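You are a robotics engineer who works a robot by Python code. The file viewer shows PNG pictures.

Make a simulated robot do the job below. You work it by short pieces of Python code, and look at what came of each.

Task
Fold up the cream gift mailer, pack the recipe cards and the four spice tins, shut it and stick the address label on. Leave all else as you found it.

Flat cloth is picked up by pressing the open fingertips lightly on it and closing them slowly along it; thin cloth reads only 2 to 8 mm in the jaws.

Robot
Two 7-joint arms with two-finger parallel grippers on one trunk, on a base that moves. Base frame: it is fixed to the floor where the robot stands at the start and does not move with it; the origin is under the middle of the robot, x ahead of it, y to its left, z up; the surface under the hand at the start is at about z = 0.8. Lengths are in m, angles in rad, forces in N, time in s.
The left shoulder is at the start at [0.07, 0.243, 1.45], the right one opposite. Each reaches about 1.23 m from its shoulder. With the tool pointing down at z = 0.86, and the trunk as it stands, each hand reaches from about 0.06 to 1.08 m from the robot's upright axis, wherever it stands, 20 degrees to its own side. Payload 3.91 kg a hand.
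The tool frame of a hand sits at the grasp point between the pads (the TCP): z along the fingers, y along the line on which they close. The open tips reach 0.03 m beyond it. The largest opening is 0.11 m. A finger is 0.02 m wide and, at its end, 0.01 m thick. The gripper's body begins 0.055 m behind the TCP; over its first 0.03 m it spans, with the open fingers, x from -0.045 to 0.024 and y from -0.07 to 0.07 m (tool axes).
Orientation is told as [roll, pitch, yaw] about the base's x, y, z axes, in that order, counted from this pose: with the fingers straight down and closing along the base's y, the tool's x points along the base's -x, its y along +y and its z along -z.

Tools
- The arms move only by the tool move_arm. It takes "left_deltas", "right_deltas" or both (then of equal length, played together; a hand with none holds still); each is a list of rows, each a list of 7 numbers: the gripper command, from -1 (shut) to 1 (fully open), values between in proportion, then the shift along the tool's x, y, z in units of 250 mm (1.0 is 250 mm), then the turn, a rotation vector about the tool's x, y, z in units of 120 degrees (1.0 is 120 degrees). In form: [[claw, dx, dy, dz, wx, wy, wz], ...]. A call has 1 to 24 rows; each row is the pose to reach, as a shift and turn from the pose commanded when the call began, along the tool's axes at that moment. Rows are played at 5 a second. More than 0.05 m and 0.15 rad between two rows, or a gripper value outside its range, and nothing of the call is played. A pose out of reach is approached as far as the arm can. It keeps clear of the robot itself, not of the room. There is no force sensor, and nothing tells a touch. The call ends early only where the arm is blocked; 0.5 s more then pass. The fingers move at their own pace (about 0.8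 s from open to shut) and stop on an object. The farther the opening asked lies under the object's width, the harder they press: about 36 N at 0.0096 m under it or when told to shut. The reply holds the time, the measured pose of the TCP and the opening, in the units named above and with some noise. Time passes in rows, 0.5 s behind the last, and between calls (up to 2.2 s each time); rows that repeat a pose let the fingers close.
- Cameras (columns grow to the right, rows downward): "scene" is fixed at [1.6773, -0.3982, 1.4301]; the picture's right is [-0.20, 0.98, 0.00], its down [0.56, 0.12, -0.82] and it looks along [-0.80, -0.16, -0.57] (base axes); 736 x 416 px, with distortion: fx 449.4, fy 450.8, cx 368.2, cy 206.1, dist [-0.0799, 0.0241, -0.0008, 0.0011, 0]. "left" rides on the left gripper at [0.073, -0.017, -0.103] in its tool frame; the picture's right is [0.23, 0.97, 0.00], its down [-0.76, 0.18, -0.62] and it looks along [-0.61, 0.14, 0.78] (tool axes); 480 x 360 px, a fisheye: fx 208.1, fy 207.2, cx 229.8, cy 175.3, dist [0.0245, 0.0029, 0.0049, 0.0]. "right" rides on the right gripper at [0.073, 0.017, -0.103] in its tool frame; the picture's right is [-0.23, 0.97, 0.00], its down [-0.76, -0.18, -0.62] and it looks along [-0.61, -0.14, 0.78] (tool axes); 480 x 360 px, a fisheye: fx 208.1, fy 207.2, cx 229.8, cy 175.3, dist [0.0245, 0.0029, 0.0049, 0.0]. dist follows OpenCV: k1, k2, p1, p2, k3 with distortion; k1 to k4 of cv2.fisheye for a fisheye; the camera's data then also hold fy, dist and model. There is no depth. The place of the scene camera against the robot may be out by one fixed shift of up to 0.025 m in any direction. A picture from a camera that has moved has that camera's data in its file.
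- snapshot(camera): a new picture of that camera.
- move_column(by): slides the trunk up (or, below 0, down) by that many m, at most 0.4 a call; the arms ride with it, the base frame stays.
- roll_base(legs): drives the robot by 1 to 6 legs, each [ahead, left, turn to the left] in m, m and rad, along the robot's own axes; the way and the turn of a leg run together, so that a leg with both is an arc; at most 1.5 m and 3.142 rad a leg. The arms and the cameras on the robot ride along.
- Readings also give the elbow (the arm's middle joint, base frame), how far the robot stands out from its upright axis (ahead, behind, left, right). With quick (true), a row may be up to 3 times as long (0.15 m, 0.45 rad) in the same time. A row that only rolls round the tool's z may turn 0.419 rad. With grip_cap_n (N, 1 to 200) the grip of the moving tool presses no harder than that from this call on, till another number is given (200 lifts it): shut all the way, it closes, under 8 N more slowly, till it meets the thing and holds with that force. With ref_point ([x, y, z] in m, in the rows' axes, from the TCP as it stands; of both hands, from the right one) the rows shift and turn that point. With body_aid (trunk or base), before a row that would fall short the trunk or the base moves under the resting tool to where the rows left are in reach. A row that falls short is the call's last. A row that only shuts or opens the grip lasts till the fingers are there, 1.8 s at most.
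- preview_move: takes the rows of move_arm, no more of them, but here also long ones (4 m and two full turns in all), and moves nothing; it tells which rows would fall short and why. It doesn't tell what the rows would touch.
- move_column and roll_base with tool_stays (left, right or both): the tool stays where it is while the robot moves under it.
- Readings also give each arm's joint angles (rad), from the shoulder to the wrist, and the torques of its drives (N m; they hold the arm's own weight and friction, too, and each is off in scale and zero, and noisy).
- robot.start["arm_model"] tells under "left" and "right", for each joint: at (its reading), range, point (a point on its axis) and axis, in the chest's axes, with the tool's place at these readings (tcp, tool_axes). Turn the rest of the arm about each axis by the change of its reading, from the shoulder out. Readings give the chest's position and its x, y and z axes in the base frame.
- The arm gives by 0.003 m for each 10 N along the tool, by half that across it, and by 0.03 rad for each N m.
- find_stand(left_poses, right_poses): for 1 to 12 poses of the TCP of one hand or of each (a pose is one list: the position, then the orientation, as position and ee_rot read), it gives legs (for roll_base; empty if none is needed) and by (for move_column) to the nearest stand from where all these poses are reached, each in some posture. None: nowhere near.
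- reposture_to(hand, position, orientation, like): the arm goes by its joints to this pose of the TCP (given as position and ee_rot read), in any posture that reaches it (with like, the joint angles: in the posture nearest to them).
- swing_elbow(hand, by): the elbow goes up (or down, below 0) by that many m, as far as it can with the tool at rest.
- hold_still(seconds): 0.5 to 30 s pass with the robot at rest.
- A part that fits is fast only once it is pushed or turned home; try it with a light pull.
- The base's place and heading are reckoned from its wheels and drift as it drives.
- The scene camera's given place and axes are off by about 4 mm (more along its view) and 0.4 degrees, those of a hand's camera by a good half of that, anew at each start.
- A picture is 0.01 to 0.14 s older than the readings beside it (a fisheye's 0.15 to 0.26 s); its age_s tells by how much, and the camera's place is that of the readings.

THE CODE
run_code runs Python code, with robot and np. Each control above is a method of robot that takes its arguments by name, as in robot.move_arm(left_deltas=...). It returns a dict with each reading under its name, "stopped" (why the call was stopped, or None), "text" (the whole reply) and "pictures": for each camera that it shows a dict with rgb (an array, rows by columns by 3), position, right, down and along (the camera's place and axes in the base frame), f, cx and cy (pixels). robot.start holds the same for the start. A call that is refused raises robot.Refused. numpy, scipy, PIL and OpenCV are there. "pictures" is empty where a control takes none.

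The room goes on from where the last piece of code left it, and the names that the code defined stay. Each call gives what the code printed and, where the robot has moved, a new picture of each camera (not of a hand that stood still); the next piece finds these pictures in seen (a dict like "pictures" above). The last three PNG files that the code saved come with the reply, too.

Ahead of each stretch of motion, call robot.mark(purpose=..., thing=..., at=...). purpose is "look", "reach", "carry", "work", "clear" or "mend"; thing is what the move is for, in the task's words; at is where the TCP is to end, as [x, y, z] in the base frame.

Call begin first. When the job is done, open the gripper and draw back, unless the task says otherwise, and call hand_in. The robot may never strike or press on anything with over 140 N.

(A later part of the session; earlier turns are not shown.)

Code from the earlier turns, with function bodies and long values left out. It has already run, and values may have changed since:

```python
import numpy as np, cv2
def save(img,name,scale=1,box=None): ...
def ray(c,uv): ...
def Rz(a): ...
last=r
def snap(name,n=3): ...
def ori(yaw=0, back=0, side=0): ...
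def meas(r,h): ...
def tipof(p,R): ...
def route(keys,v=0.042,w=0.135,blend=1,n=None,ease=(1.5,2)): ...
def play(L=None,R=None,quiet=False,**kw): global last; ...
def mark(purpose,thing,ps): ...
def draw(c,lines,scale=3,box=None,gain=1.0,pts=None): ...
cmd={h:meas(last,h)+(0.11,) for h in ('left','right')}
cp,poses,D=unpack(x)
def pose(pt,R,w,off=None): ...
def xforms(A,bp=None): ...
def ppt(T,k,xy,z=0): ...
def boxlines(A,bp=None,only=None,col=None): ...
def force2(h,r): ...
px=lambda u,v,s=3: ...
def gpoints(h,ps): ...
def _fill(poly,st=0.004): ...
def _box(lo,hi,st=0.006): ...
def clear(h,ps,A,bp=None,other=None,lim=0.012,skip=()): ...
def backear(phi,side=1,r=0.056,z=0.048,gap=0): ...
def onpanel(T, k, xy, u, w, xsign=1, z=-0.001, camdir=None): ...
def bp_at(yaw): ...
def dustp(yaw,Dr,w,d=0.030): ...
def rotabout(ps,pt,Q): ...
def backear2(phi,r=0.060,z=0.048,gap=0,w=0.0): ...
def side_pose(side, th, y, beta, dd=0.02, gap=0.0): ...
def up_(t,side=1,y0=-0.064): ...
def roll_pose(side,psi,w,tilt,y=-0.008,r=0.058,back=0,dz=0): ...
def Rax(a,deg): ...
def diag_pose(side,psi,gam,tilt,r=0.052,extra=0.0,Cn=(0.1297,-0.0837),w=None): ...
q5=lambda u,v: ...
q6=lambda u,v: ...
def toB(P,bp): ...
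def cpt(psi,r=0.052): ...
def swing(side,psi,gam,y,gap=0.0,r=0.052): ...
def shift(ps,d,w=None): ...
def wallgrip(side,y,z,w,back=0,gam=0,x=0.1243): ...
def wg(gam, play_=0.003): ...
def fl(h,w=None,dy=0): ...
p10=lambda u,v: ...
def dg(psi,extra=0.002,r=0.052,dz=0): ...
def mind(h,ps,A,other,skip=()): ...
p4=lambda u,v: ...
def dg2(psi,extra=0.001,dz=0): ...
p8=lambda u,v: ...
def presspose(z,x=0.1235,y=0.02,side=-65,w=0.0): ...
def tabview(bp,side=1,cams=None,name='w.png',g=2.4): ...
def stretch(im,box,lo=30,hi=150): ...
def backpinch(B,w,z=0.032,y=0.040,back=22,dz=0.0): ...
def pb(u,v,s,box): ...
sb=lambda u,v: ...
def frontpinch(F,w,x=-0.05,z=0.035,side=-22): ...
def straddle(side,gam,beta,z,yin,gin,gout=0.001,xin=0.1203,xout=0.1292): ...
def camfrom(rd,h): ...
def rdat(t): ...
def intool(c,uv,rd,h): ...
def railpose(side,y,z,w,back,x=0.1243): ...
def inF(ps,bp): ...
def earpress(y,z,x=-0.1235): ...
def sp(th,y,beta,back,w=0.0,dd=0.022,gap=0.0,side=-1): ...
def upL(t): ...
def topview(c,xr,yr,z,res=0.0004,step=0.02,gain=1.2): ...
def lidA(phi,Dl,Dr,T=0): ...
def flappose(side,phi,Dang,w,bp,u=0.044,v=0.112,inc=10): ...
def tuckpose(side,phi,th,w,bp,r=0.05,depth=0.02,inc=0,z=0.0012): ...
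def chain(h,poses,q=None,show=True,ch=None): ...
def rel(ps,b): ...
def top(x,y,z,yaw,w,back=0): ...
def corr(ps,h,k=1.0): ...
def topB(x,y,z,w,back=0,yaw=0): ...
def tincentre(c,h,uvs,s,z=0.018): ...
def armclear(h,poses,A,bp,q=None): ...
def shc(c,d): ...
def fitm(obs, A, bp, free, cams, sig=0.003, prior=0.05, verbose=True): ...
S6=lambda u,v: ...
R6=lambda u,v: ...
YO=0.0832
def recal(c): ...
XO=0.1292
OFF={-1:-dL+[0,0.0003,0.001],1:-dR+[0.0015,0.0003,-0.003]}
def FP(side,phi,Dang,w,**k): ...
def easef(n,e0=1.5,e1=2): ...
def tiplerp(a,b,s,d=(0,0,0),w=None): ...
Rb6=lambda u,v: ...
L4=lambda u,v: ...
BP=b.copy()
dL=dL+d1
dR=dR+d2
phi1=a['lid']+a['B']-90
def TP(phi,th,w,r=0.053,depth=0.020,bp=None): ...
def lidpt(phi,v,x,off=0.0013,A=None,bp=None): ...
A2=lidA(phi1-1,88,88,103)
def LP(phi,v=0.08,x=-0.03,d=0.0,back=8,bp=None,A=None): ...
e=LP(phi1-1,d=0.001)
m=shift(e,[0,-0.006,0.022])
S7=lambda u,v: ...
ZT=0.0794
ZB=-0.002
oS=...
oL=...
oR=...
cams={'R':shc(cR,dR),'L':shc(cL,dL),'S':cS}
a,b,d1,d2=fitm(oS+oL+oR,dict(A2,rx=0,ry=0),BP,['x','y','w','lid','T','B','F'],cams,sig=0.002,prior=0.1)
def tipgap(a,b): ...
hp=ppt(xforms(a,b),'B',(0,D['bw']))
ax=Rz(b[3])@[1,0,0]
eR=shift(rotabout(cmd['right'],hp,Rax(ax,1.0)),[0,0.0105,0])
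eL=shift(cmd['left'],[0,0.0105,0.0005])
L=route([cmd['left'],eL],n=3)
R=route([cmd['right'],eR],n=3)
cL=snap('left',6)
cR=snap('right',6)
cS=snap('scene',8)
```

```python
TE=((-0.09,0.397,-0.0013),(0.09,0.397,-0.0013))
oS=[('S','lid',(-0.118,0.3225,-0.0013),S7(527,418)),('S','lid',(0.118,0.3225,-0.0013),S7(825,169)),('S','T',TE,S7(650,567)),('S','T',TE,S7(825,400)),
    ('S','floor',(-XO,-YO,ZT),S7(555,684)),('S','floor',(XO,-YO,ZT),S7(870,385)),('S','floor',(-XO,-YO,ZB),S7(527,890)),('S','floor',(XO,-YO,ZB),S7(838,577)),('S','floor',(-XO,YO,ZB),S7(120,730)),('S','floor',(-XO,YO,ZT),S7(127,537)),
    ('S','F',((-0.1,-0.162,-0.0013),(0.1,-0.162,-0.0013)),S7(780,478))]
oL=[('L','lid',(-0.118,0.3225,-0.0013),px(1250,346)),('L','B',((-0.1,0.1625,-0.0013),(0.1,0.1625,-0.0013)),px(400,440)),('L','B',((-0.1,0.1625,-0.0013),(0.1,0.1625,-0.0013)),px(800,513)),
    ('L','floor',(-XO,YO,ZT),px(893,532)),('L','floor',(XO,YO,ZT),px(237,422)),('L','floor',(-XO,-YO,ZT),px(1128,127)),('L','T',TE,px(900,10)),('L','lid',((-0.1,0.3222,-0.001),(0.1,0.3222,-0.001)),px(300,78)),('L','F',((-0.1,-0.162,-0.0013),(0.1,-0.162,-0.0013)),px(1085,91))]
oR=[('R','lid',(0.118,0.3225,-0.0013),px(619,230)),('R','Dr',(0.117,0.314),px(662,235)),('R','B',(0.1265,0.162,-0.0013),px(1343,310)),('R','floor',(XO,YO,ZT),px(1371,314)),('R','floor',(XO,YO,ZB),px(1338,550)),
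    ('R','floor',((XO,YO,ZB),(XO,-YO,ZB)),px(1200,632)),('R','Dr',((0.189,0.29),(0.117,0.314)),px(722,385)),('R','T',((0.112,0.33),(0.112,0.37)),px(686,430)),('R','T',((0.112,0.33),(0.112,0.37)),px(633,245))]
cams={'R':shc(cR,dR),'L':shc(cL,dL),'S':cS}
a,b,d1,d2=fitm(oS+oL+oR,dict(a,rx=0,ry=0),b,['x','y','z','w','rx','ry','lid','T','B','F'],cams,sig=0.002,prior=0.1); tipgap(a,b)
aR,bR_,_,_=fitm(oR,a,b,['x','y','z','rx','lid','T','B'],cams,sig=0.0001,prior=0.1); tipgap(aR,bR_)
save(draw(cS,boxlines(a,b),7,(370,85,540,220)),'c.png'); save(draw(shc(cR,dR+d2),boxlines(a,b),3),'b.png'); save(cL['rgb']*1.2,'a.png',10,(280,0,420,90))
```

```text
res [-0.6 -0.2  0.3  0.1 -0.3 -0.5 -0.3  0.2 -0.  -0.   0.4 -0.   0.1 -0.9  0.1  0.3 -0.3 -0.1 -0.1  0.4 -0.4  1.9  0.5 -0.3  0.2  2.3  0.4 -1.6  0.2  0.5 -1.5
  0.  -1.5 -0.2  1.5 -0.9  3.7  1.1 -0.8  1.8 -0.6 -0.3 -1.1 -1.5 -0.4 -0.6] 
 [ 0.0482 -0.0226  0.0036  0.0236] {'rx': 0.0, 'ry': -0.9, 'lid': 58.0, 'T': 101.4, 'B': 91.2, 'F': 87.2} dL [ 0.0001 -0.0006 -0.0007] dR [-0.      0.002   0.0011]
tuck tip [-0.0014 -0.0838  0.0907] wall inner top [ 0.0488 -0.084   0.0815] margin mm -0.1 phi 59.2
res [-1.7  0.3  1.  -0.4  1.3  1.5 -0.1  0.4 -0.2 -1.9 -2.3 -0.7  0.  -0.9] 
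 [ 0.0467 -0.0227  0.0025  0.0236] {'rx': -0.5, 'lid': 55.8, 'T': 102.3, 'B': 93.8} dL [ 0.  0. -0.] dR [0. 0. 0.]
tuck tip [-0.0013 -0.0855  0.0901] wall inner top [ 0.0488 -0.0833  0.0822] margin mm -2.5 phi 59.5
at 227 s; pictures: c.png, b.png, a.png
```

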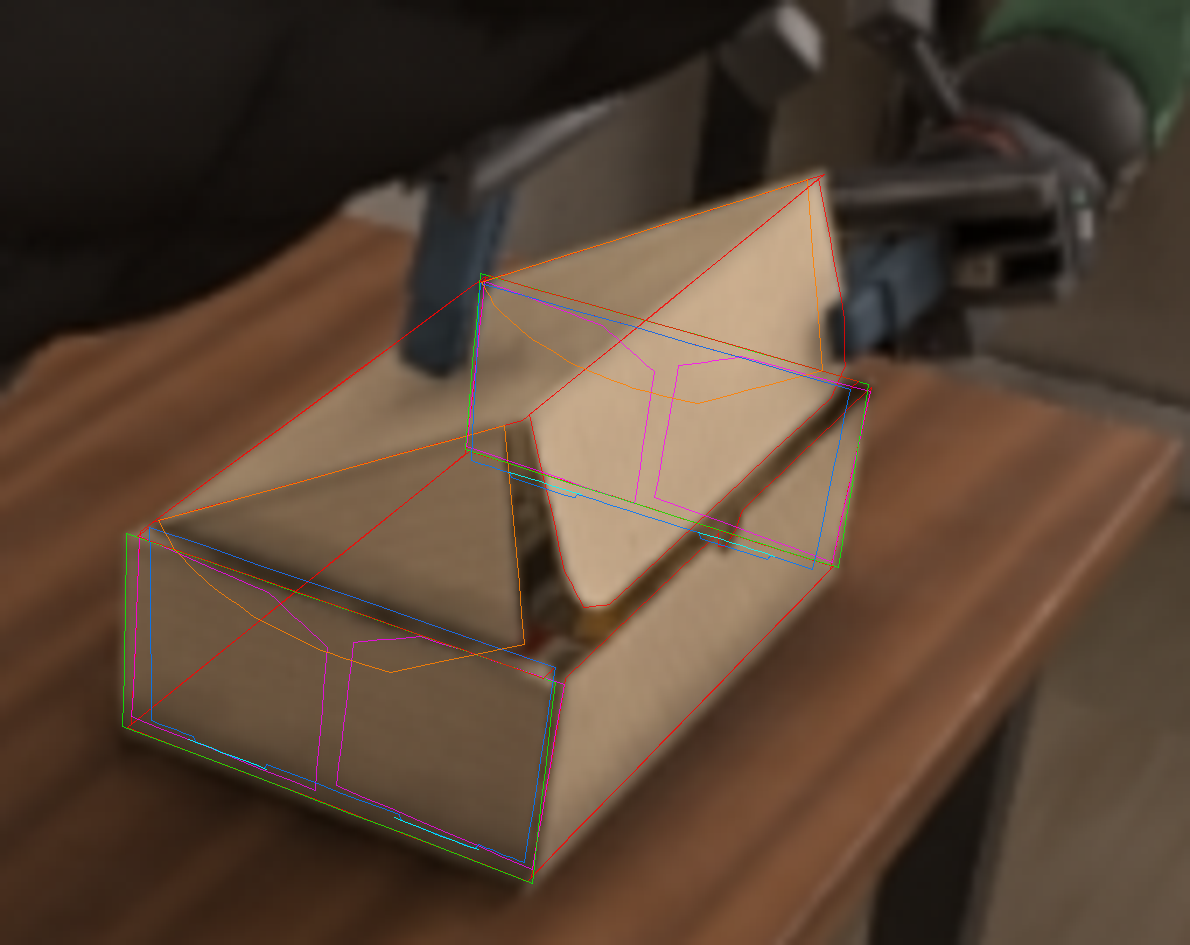

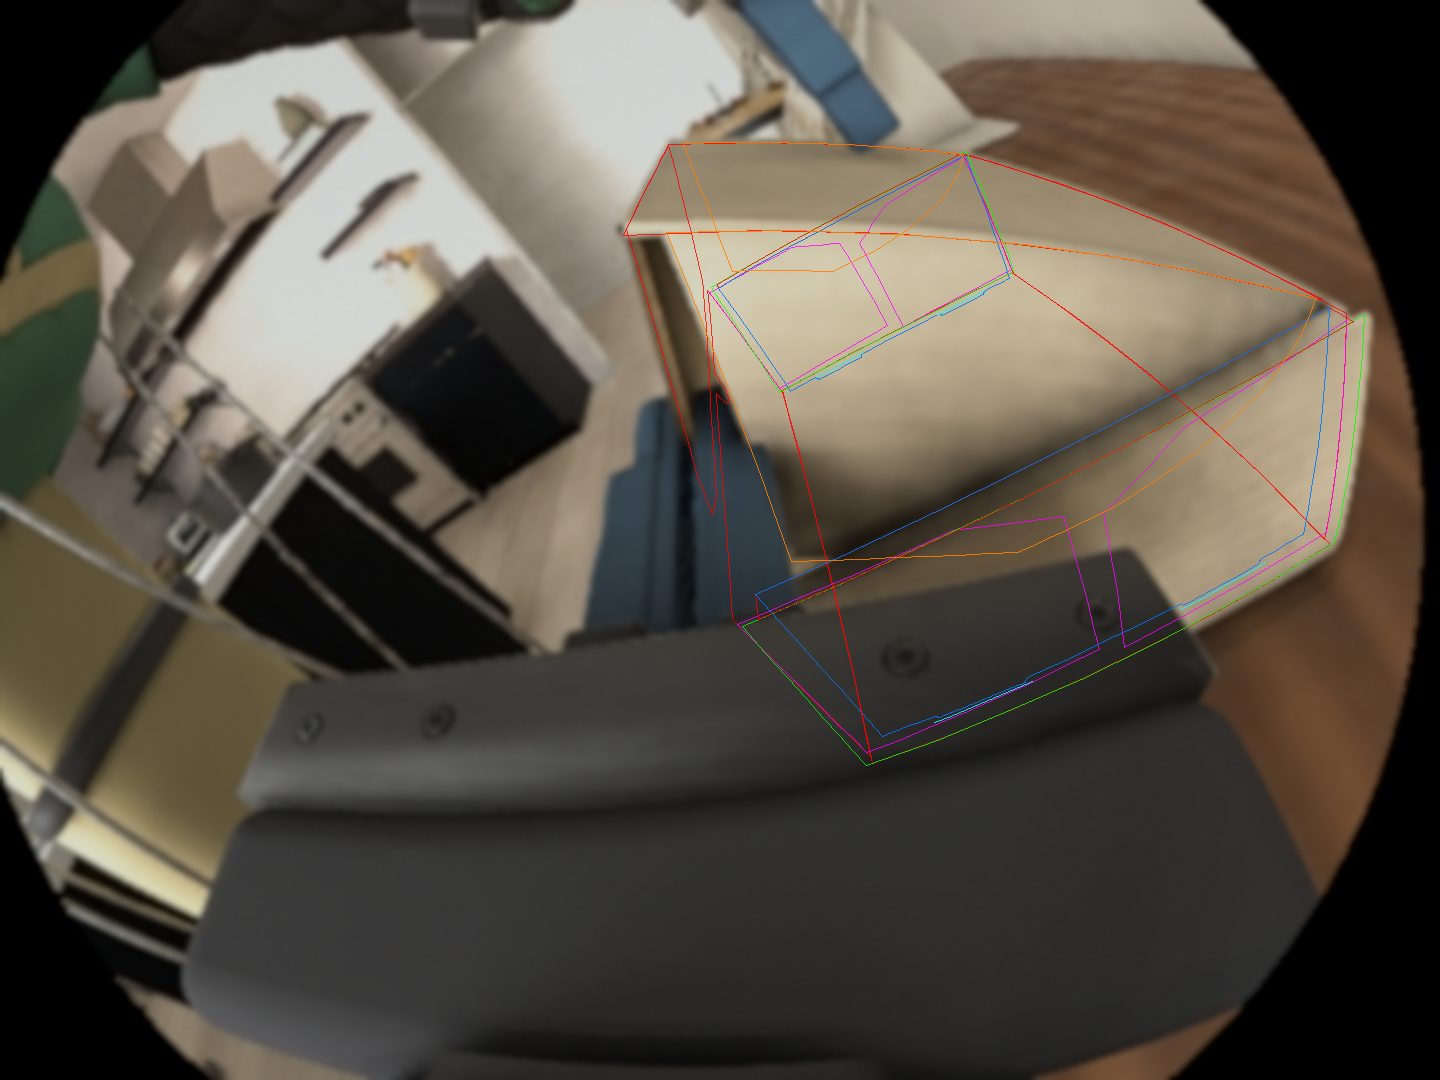

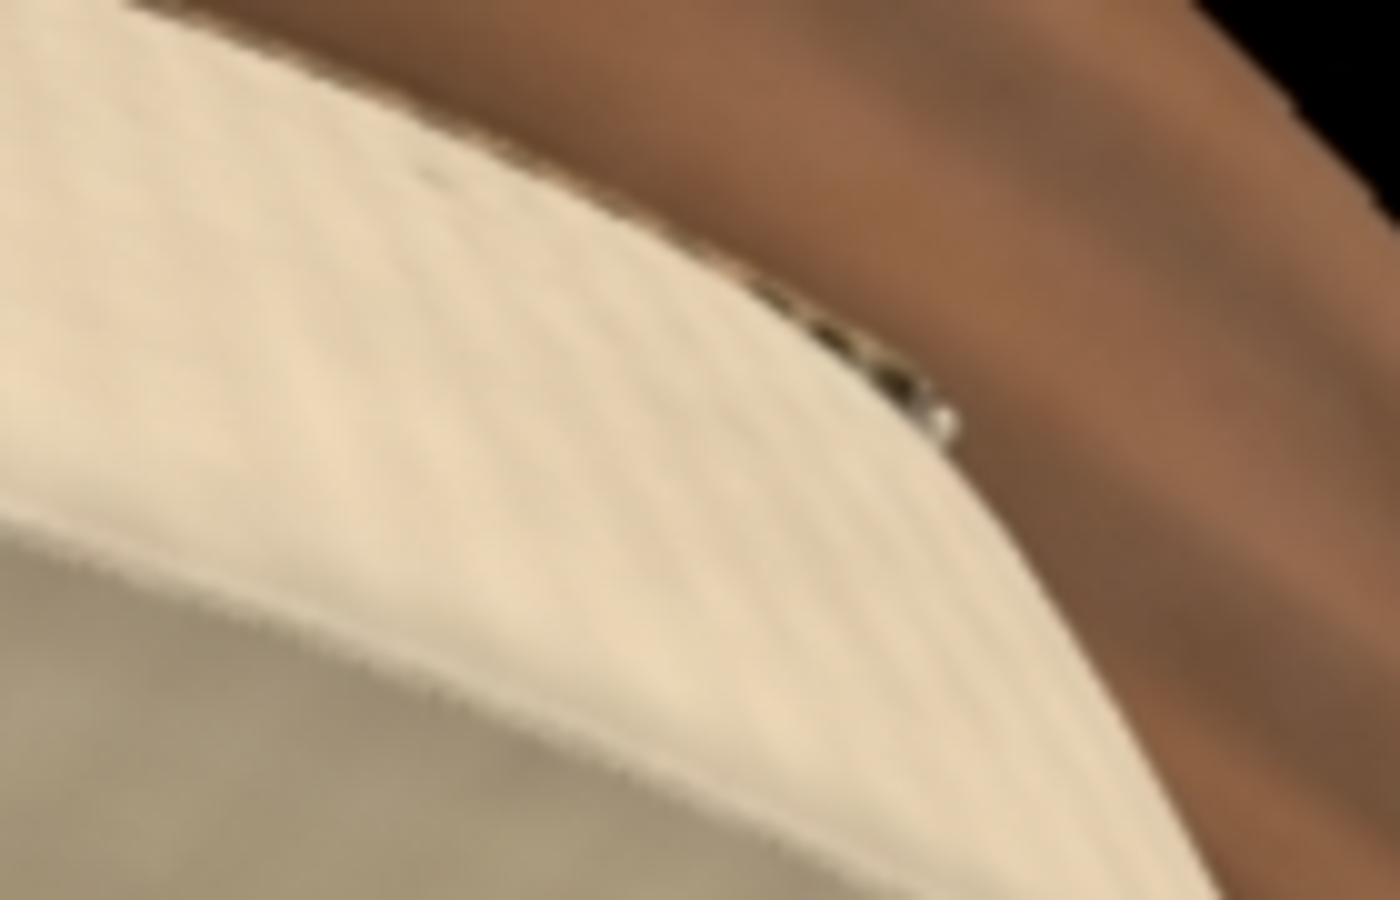

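```python
p,Rm=meas(last,'right'); T=xforms(a,b)
print('flap plane z in tool',((ppt(T,'Dr',[(0.16,0.299),(0.12,0.313)],-0.0013)-dR-d2-p)@Rm).round(4))
g=cR['rgb'].mean(2)
for y in (90,100,110,120,130,138,142):
    row=g[y,215:256]; gr=np.diff(row); j=np.argmax(gr); lo,hi=row[j-3],row[j+4]; x=215+j-3+(1-np.clip((row[j-3:j+5]-lo)/(hi-lo),0,1)).sum()-0.5
    v=ray(cR,(x,y))[0]@Rm; o=(cR['position']-p)@Rm
    print(y,round(x,2),[(o+v*(z-o[2])/v[2]).round(4)[:2] for z in (0.003,0.006)])
for y in (85,100,120,135):
    x={85:212.2,100:217.2,120:224,135:226.8}[y]; v=ray(cR,(x,y))[0]@Rm; o=(cR['position']-p)@Rm; print('tuck',(o+v*(0.011-o[2])/v[2]).round(4))
lines=[(np.array([[0.01,yy,0.028],[0.01,yy,0.0]])@Rm.T+p,(255,0,0,255)) for yy in (-0.011,-0.001,0.001,0.011)]+[(np.array([[0.01,0.011,0.005],[-0.01,0.011,0.005]])@Rm.T+p,(0,255,0,255))]
save(draw(cR,lines,12,(195,65,285,165),1.5),'a.png')
```

```text
flap plane z in tool [[0.0049 0.0122 0.0003]
 [0.0468 0.0063 0.0017]]
90 225.22 [array([0.0428, 0.0059]), array([0.042 , 0.0057])]
100 229.16 [array([0.0369, 0.0066]), array([0.036 , 0.0064])]
110 233.42 [array([0.0309, 0.0075]), array([0.0298, 0.0073])]
120 237.69 [array([0.0246, 0.0085]), array([0.0233, 0.0083])]
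130 241.42 [array([0.0181, 0.0092]), array([0.0166, 0.009 ])]
138 244.78 [array([0.0126, 0.01  ]), array([0.011 , 0.0099])]
142 246.41 [array([0.0098, 0.0104]), array([0.0081, 0.0103])]
tuck [ 0.0452 -0.0009  0.011 ]
tuck [ 0.036  -0.0005  0.011 ]
tuck [0.023  0.0001 0.011 ]
tuck [ 0.0128 -0.0007  0.011 ]
at 227 s; pictures: a.png
```

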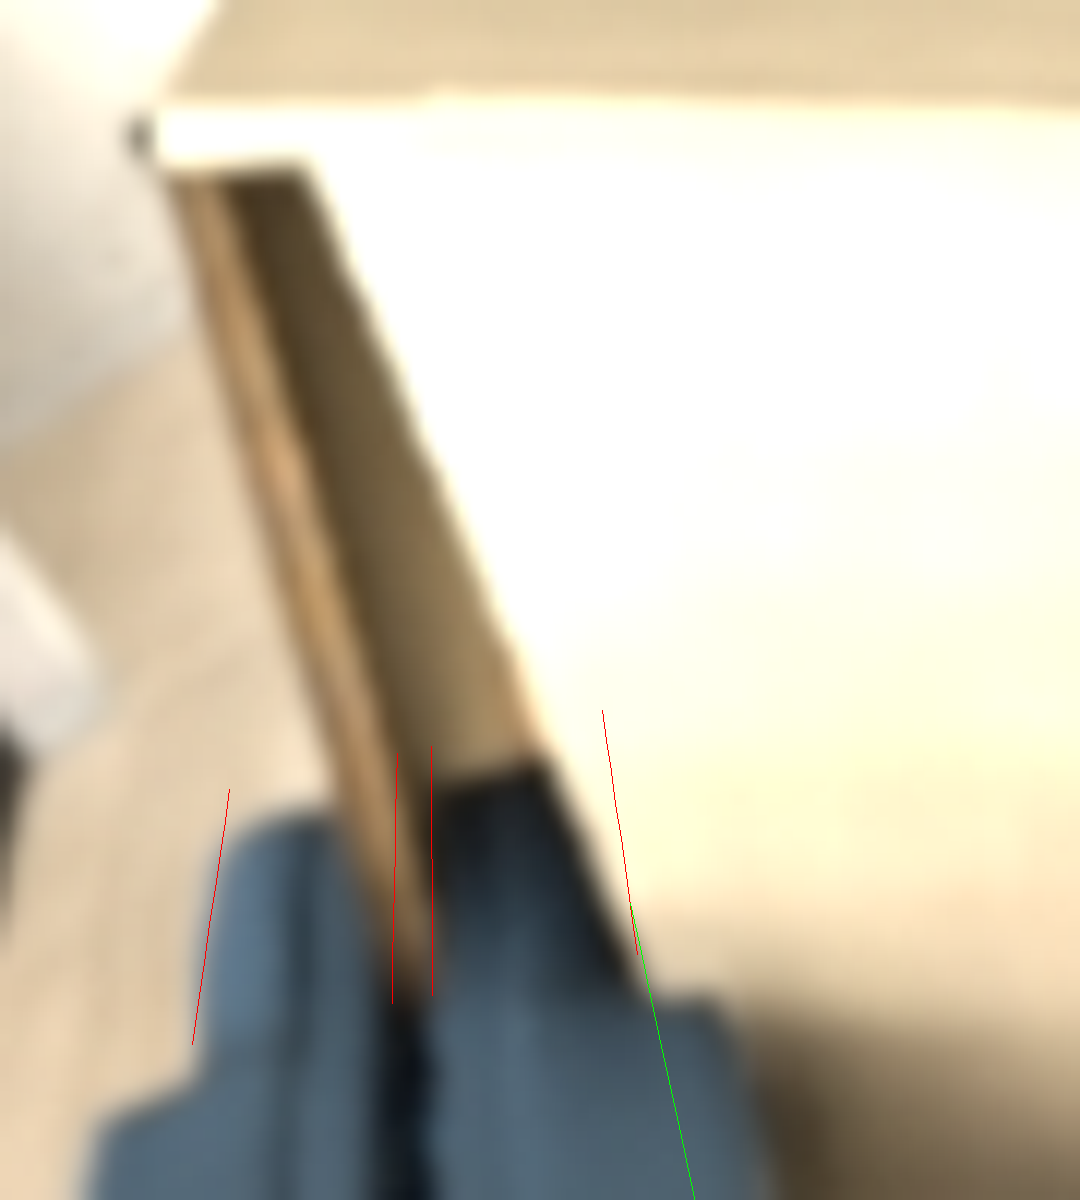

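```python
T=xforms(a,b); hp=ppt(T,'B',(0,D['bw'])); ax=Rz(b[3])@[1,0,0]; ey=Rz(b[3])@[0,1,0]; ev=T['lid'][0][:,1]
c0=cmd['left']; r0=cmd['right']
L=[shift(c0,-ev*s+[0,0,-z]+ey*y) for s,z,y in [(0.010,0,0),(0.028,0.0005,0),(0.046,0.0015,0),(0.057,0.0035,0.0),(0.058,0.0045,0.003),(0.058,0.005,0.0065),(0.058,0.005,0.008)]]
R=[shift(rotabout(r0,hp,Rax(ax,d)),ey*y) for d,y in [(0,0),(0.2,0),(0.5,0),(0.8,0.0005),(1.0,0.0035),(1.0,0.007),(1.0,0.0085)]]
print(clear('left',shift(L[-1],dL),a,b,R[-1],lim=0.02))
mark('work','cream gift mailer: bring the tuck behind the front wall',R[-1]); play(L,R)
print(force2('left',last),force2('right',last))
cL=snap('left',6); cR=snap('right',6); cS=snap('scene',10)
save(cL['rgb']*1.15,'a.png',3); save(cR['rgb']*1.15,'b.png',3); save(cS['rgb']*1.2,'c.png',7,(370,85,540,220))
```

```text
['B/tip- 11', 'lid/tip- 3']
!!! STOP clock: 228.4
left_position: [0.6185, -0.467, 0.9306]
left_ee_rot: [0.012, -0.138, -2.046]
left_grip_width: 0.0002
left_joint angles: [0.984, 0.579, -1.56, 1.963, 0.852, -1.459, 1.401]
left_joint torques: [50.74, 0.0, 21.31, 17.39, 0.44, -0.57, -0.25]
left_elbow: [1.1202, -0.5462, 1.1937]
right_position: [0.5461, -0.2773, 0.9185]
right_ee_rot: [-1.526, 1.232, 1.139]
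right_grip_width: 0.0015
right_joint angles: [1.044, 0.955, -2.096, 1.92, -2.66, -0.702, 0.562]
right_joint torques: [31.59, 14.33, 9.59, 9.57, 0.0, -0.61, -0.26]
right_elbow: [0.1077, 0.0656, 1.2663]
left joints allow a turn about the tool's z of: [4.887, -2.618]
right joints allow a turn about the tool's z of: [2.618, -3.665]
trunk travel left (down, up): [-0.898, 0.042]
robot x, y, heading: [0.8631, 0.0953, -2.02]
stands out: [0.647, 0.27, 0.581, 0.763]
chest position: [0.8555, 0.0826, 1.4528]
chest axes: [[-0.4359, -0.9, -0.0086], [0.9, -0.4359, 0.0018], [-0.0054, -0.0069, 1.0]]
stopped in row 5 (left hand): the arm was blocked; the commanded pose is now the measured one
left tip [0.0115 0.0431 0.1002] err mm [  2.9 -12.5   6.8] rot [-0.1  0.7  0.2] w 0.0002 elb [-0.47 -0.13  0.39] 
   q [0.984, 0.579, -1.56, 1.963, 0.852, -1.459, 1.401] tq [50.74, 0.0, 21.31, 17.39, 0.44, -0.57, -0.25]
right tip [ 0.138  -0.0937  0.1154] err mm [-0.7 -7.7  3.9] rot [-1.3 -0.9  0.2] w 0.0015 elb [ 0.71 -0.19  0.46] 
   q [1.044, 0.955, -2.096, 1.92, -2.66, -0.702, 0.562] tq [31.59, 14.33, 9.59, 9.57, 0.0, -0.61, -0.26]
t 228.4 stopped stopped in row 5 (left hand): the arm was blocked; the commanded pose is now the measured one chest [ 0.065 -0.557  0.65 ] {"left joints allow a turn about the tool's z of": [4.887, -2.618], "right joints allow a turn about the tool's z of": [2.618, -3.665], 'stopped in row 5 (left hand)': 'the arm was blocked; the commanded pose is now the measured one'}
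Traceback (most recent call last):
  File "code175", line 6, in <module>
    mark('work','cream gift mailer: bring the tuck behind the front wall',R[-1]); play(L,R)
                                                                                  ~~~~^^^^^
RuntimeError: stopped
at 228 s; pictures: scene, left
```

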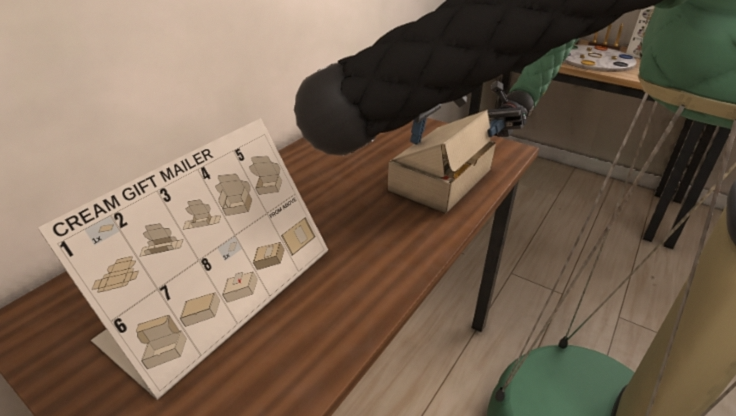

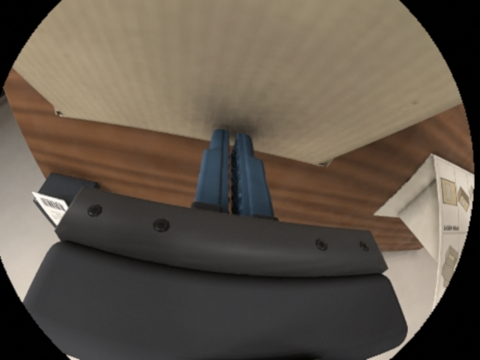

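```python
cmd['left']=meas(last,'left')+(0.0,); cmd['right']=meas(last,'right')+(0.0,)
print(force2('left',last),force2('right',last))
r=robot.snapshot(camera='left'); print({k:v for k,v in r.items() if k not in ('pictures','text')})
cL=snap('left',6); cR=snap('right',6); cS=snap('scene',10)
save(cL['rgb']*1.15,'a.png',3); save(cR['rgb']*1.15,'b.png',3); save(cS['rgb']*1.2,'c.png',7,(370,85,540,220))
```

```text
[ 0.8  0.8 -3. ] [-1.2 -0.2 -0.8]
{'stopped': None, 'taken': ''}
at 228 s; pictures: a.png, b.png, c.png
```

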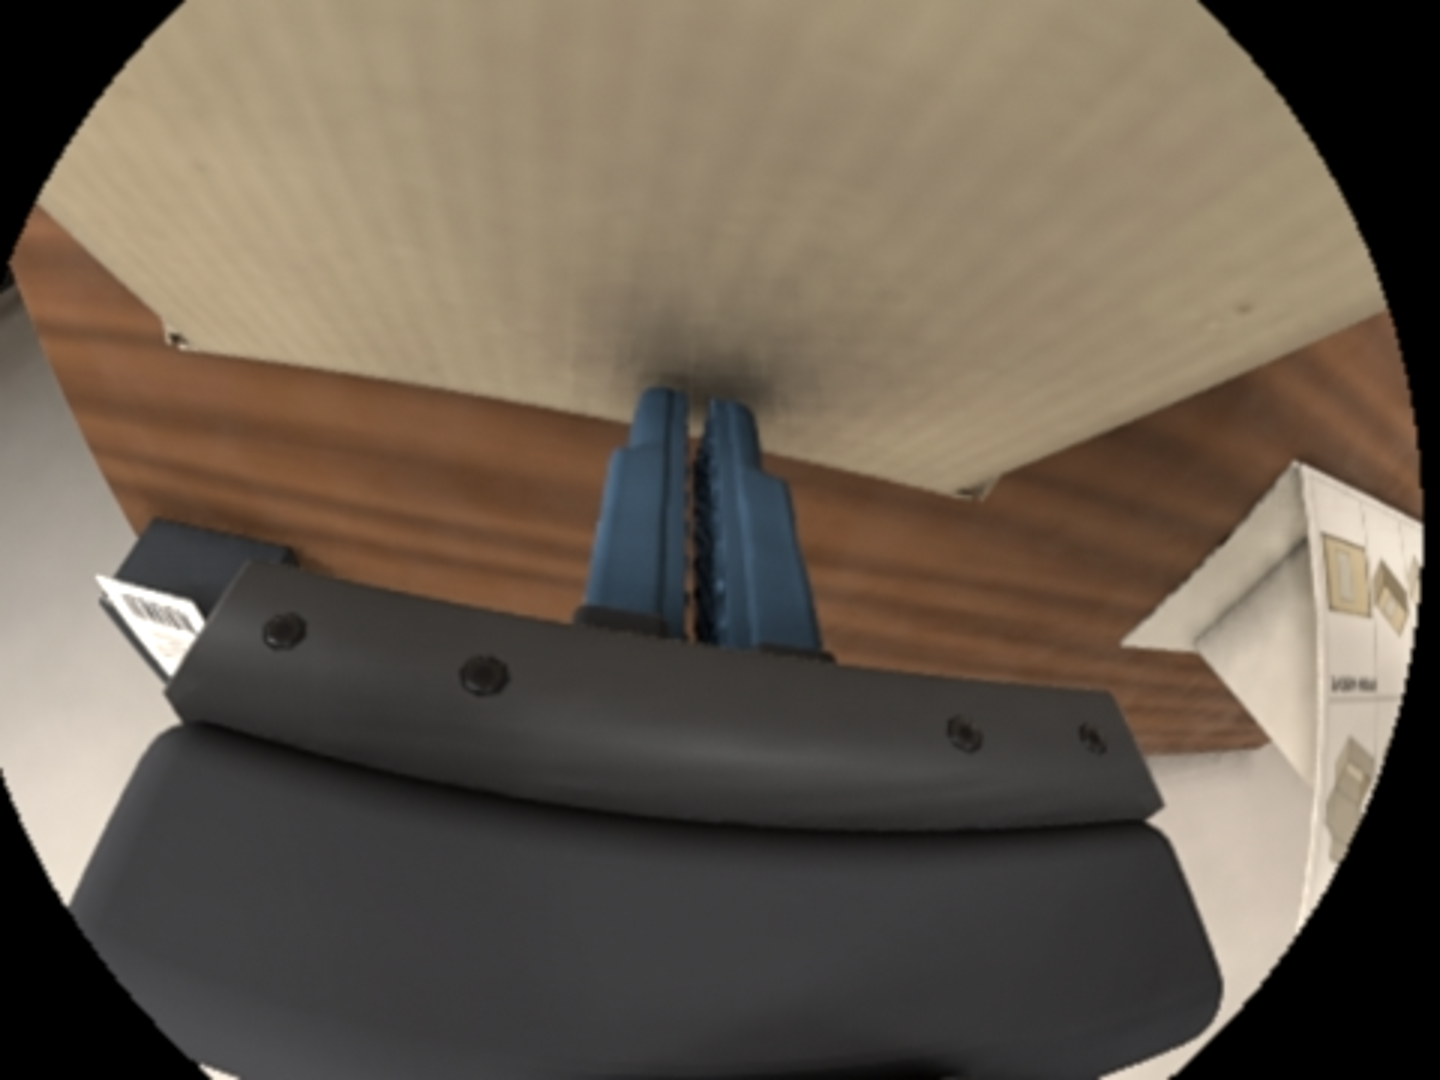

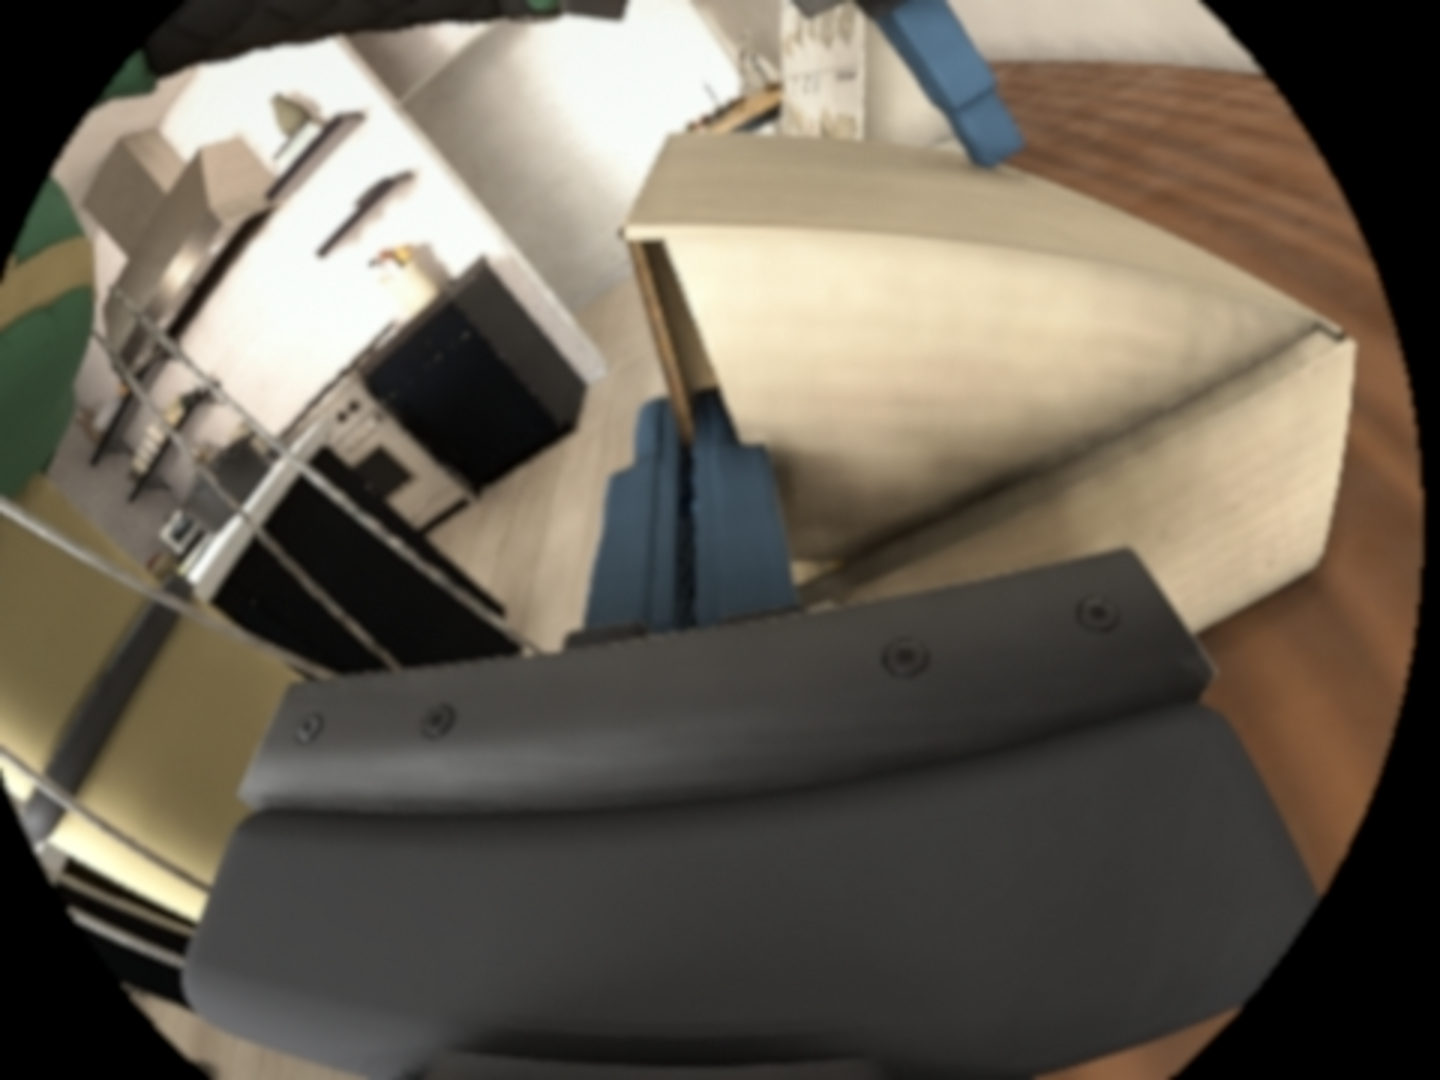

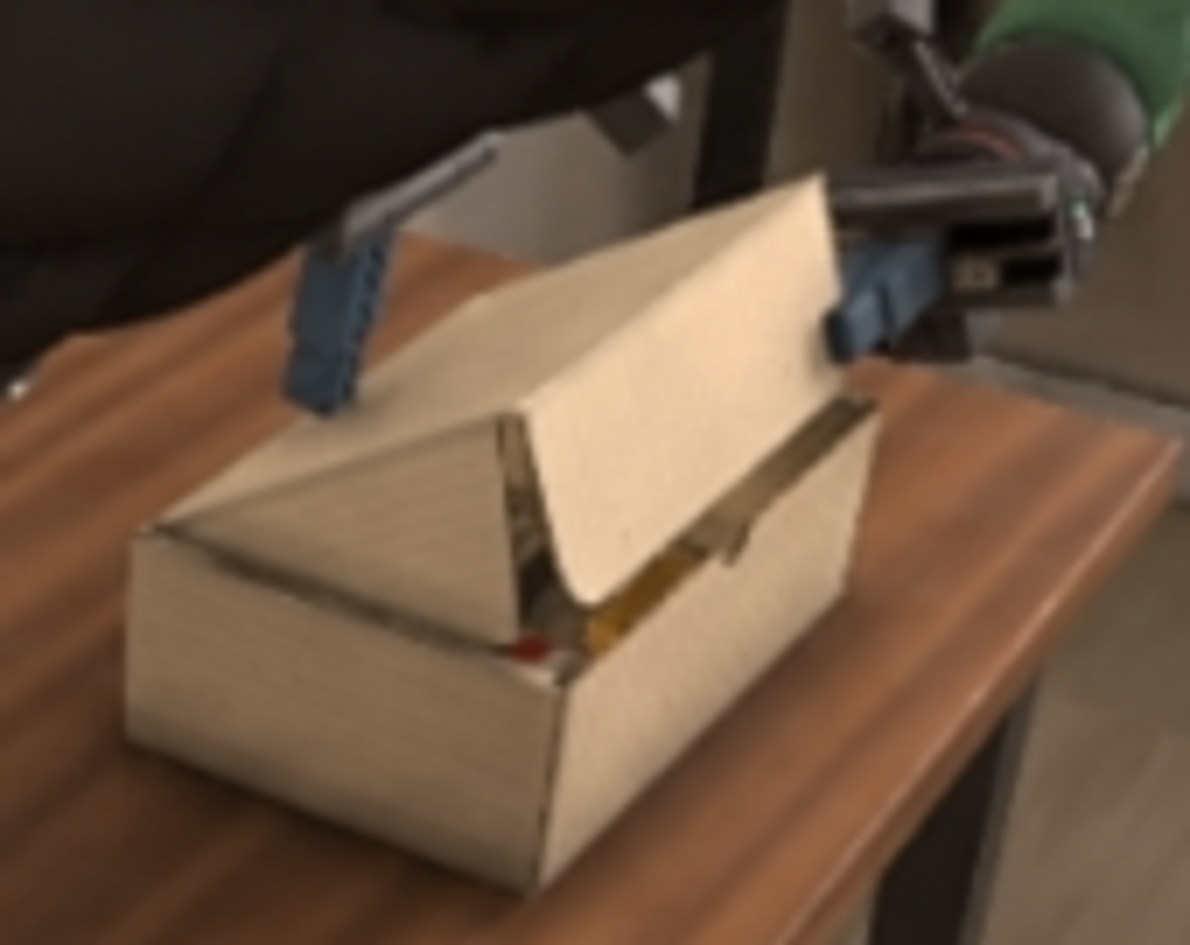

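```python
oS=[('S','lid',(-0.118,0.3225,-0.0013),S7(520,408)),('S','lid',(0.118,0.3225,-0.0013),S7(822,172)),('S','T',TE,S7(645,558)),('S','T',TE,S7(825,400)),
    ('S','floor',(-XO,-YO,ZT),S7(560,690)),('S','floor',(XO,-YO,ZT),S7(879,403)),('S','floor',(-XO,-YO,ZB),S7(532,895)),('S','floor',(XO,-YO,ZB),S7(845,592)),('S','floor',(-XO,YO,ZB),S7(126,735)),('S','floor',(-XO,YO,ZT),S7(134,540)),
    ('S','F',((-0.1,-0.162,-0.0013),(0.1,-0.162,-0.0013)),S7(790,487)),('S','F',((-0.1,-0.162,-0.0013),(0.1,-0.162,-0.0013)),S7(640,622))]
oL=[('L','B',((-0.1,0.1625,-0.0013),(0.1,0.1625,-0.0013)),px(400,380)),('L','B',((-0.1,0.1625,-0.0013),(0.1,0.1625,-0.0013)),px(850,472)),
    ('L','floor',(-XO,YO,ZT),px(988,495)),('L','floor',(XO,YO,ZT),px(166,343)),('L','lid',((-0.118,0.2,-0.0013),(-0.118,0.3,-0.0013)),px(1380,315)),('L','lid',((0.118,0.2,-0.0013),(0.118,0.3,-0.0013)),px(40,205))]
oR=[('R','lid',(0.118,0.3225,-0.0013),px(619,234)),('R','Dr',(0.117,0.314),px(663,239)),('R','B',(0.1265,0.162,-0.0013),px(1345,335)),('R','floor',(XO,YO,ZT),px(1357,345)),('R','floor',(XO,YO,ZB),px(1318,572)),
    ('R','floor',((XO,YO,ZB),(XO,-YO,ZB)),px(1200,636)),('R','Dr',((0.189,0.29),(0.117,0.314)),px(718,388)),('R','T',((0.112,0.33),(0.112,0.37)),px(686,430)),('R','T',((0.112,0.33),(0.112,0.37)),px(633,248)),('R','lid',(-0.118,0.3225,-0.0013),px(668,133))]
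cams={'R':shc(cR,dR),'L':shc(cL,dL),'S':cS}
a,b,d1,d2=fitm(oS+oL+oR,dict(a,rx=0,ry=0),b,['x','y','z','w','rx','ry','lid','T','B','F'],cams,sig=0.002,prior=0.1); tipgap(a,b)
save(draw(cS,boxlines(a,b),7,(370,85,540,220)),'c.png'); save(draw(shc(cR,dR+d2),boxlines(a,b),3),'b.png')
T=xforms(a,b); p,Rm=meas(last,'left'); print('L tip front edge on lid',((p+Rm@[0.01,0,0.028]+dL+d1-T['lid'][1])@T['lid'][0]-[0,D['bw'],0]).round(4))
```

```text
res [-0.7 -0.2  0.9 -0.1 -0.3 -0.4 -0.4  0.2  0.5 -0.4  0.2  0.4  0.7 -0.6 -0.   0.4 -0.4 -0.  -0.   0.   0.1 -0.8 -0.7  0.5  1.  -0.8 -0.2  0.7 -1.8  0.2  0.9
 -0.2  1.5  0.1 -0.7  0.6  0.5 -1.9 -0.8 -0.9  0.2 -0.9 -0.6  0.8] 
 [ 0.0452 -0.028   0.002   0.0091] {'rx': -0.2, 'ry': -0.0, 'lid': 59.0, 'T': 103.8, 'B': 88.9, 'F': 88.0} dL [-0.0001  0.0029 -0.0022] dR [-0.0001  0.001   0.0017]
tuck tip [-0.0001 -0.0768  0.0938] wall inner top [ 0.0499 -0.0825  0.0811] margin mm 5.0 phi 57.9
L tip front edge on lid [-0.0281  0.0243 -0.0032]
at 228 s; pictures: c.png, b.png
```

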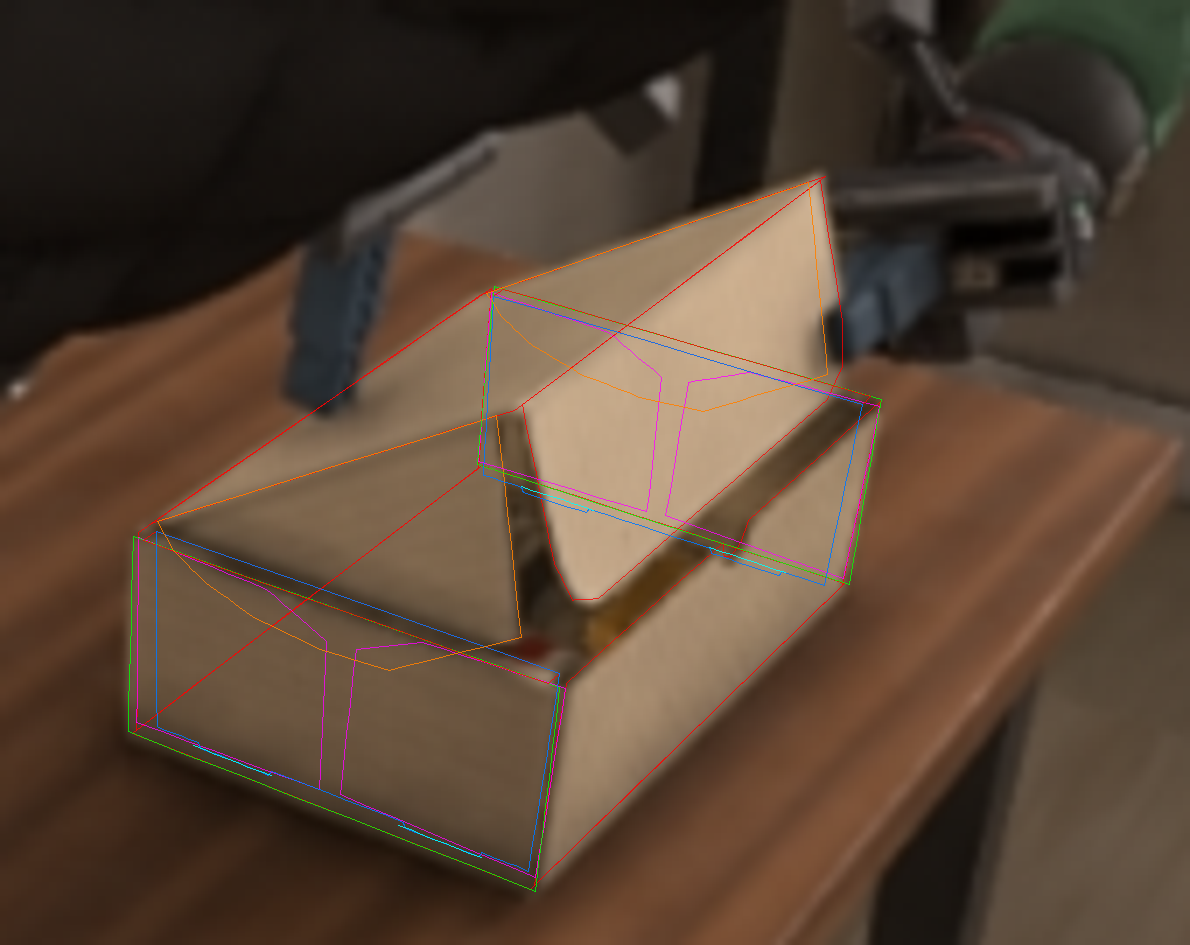

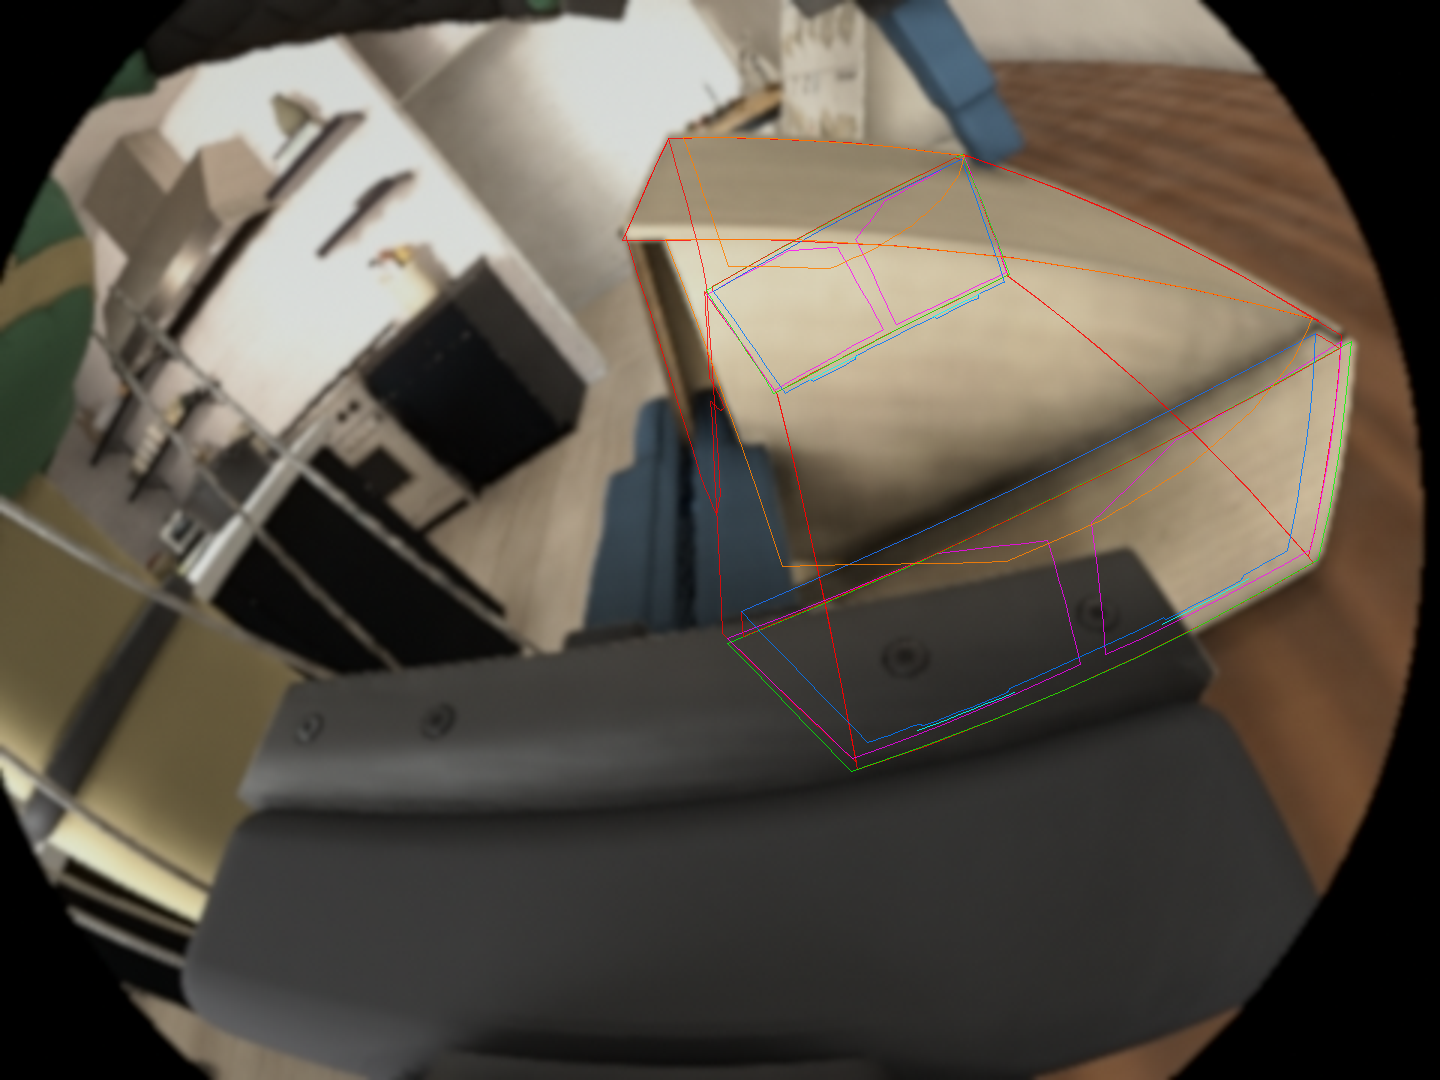

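```python
T=xforms(a,b); hp=ppt(T,'B',(0,D['bw']))-dR-d2; ht=ppt(T,'lid',(0,D['ly']))-dR-d2; ax=Rz(b[3])@[1,0,0]
c0=cmd['left']; r0=cmd['right']
steps=[(1.2,0),(3.5,0),(5.6,0),(7.2,-0.8),(8.1,-2.8),(8.4,-4.8)]
R=[rotabout(rotabout(r0,ht,Rax(ax,dt)),hp,Rax(ax,dp)) for dp,dt in steps]
L=[shift(c0,[0,-0.0016*dp/8.4,-0.001-0.0031*dp/8.4]) for dp,dt in steps]
for (dp,dt),p in zip(steps,R):
    A=dict(a,lid=a['lid']+dp,T=a['T']+dt); tipgap(A,b); print(clear('right',shift(p,dR+d2),A,b,skip=('T','Dr'),lim=0.006))
mark('work','cream gift mailer: put the tuck flap in',R[-1]); play(L,R)
print(force2('left',last),force2('right',last))
cL=snap('left',4); cR=snap('right',6); cS=snap('scene',10)
A3=dict(a,lid=a['lid']+8.4,T=a['T']-4.8)
save(draw(cS,boxlines(A3,b),7,(370,85,540,220)),'a.png'); save(cR['rgb']*1.15,'b.png',3); save(cS['rgb']*1.2,'c.png',7,(370,85,540,220))
```

```text
tuck tip [-0.0001 -0.0771  0.0904] wall inner top [ 0.0499 -0.0825  0.0811] margin mm 5.0 phi 59.1
[]
tuck tip [-0.0001 -0.0774  0.084 ] wall inner top [ 0.0499 -0.0825  0.0811] margin mm 5.0 phi 61.4
[]
tuck tip [-0.0001 -0.0774  0.0781] wall inner top [ 0.0499 -0.0825  0.0811] margin mm 5.0 phi 63.5
[]
tuck tip [-0.0001 -0.0783  0.0738] wall inner top [ 0.0499 -0.0825  0.0811] margin mm 4.0 phi 65.1
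['Sr/fin+ 4', 'tr/fin+ 4', 'Ir/fin+ 4']
tuck tip [-0.     -0.0808  0.0719] wall inner top [ 0.0499 -0.0825  0.0811] margin mm 1.5 phi 66.0
['F/tip- 6', 'eFr/fin+ 4', 'Sr/fin+ 2', 'tr/fin+ 2', 'Ir/fin+ 2']
tuck tip [-0.     -0.0833  0.0717] wall inner top [ 0.0499 -0.0825  0.0811] margin mm -1.1 phi 66.3
['F/tip- 5', 'eFr/fin+ 3', 'Sr/fin+ 1', 'tr/fin+ 1', 'Ir/fin+ 1']
left tip [0.0125 0.0413 0.0971] err mm [ 0.9 -0.3  1. ] rot [ 0.1 -0.1 -0. ] w 0.0002 elb [-0.46 -0.13  0.39] 
   q [0.979, 0.578, -1.562, 1.962, 0.845, -1.456, 1.403] tq [50.99, -1.16, 21.62, 16.97, 0.27, -0.48, -0.29]
right tip [ 0.1393 -0.1015  0.0953] err mm [ 1.2 -0.1  1.4] rot [ 1.1  0.1 -0.3] w 0.0015 elb [ 0.71 -0.19  0.45] 
   q [0.993, 0.944, -2.072, 1.887, -2.67, -0.714, 0.466] tq [24.66, 15.27, 5.33, 6.76, 0.05, 0.27, -0.03]
t 229.9 stopped None chest [ 0.063 -0.558  0.65 ] {"left joints allow a turn about the tool's z of": [4.887, -2.618], "right joints allow a turn about the tool's z of": [2.793, -3.665]}
[-0.2 -0.4 -2.5] [-1.8  2.5  6.5]
at 230 s; pictures: scene, right, left, a.png, b.png, c.png
```

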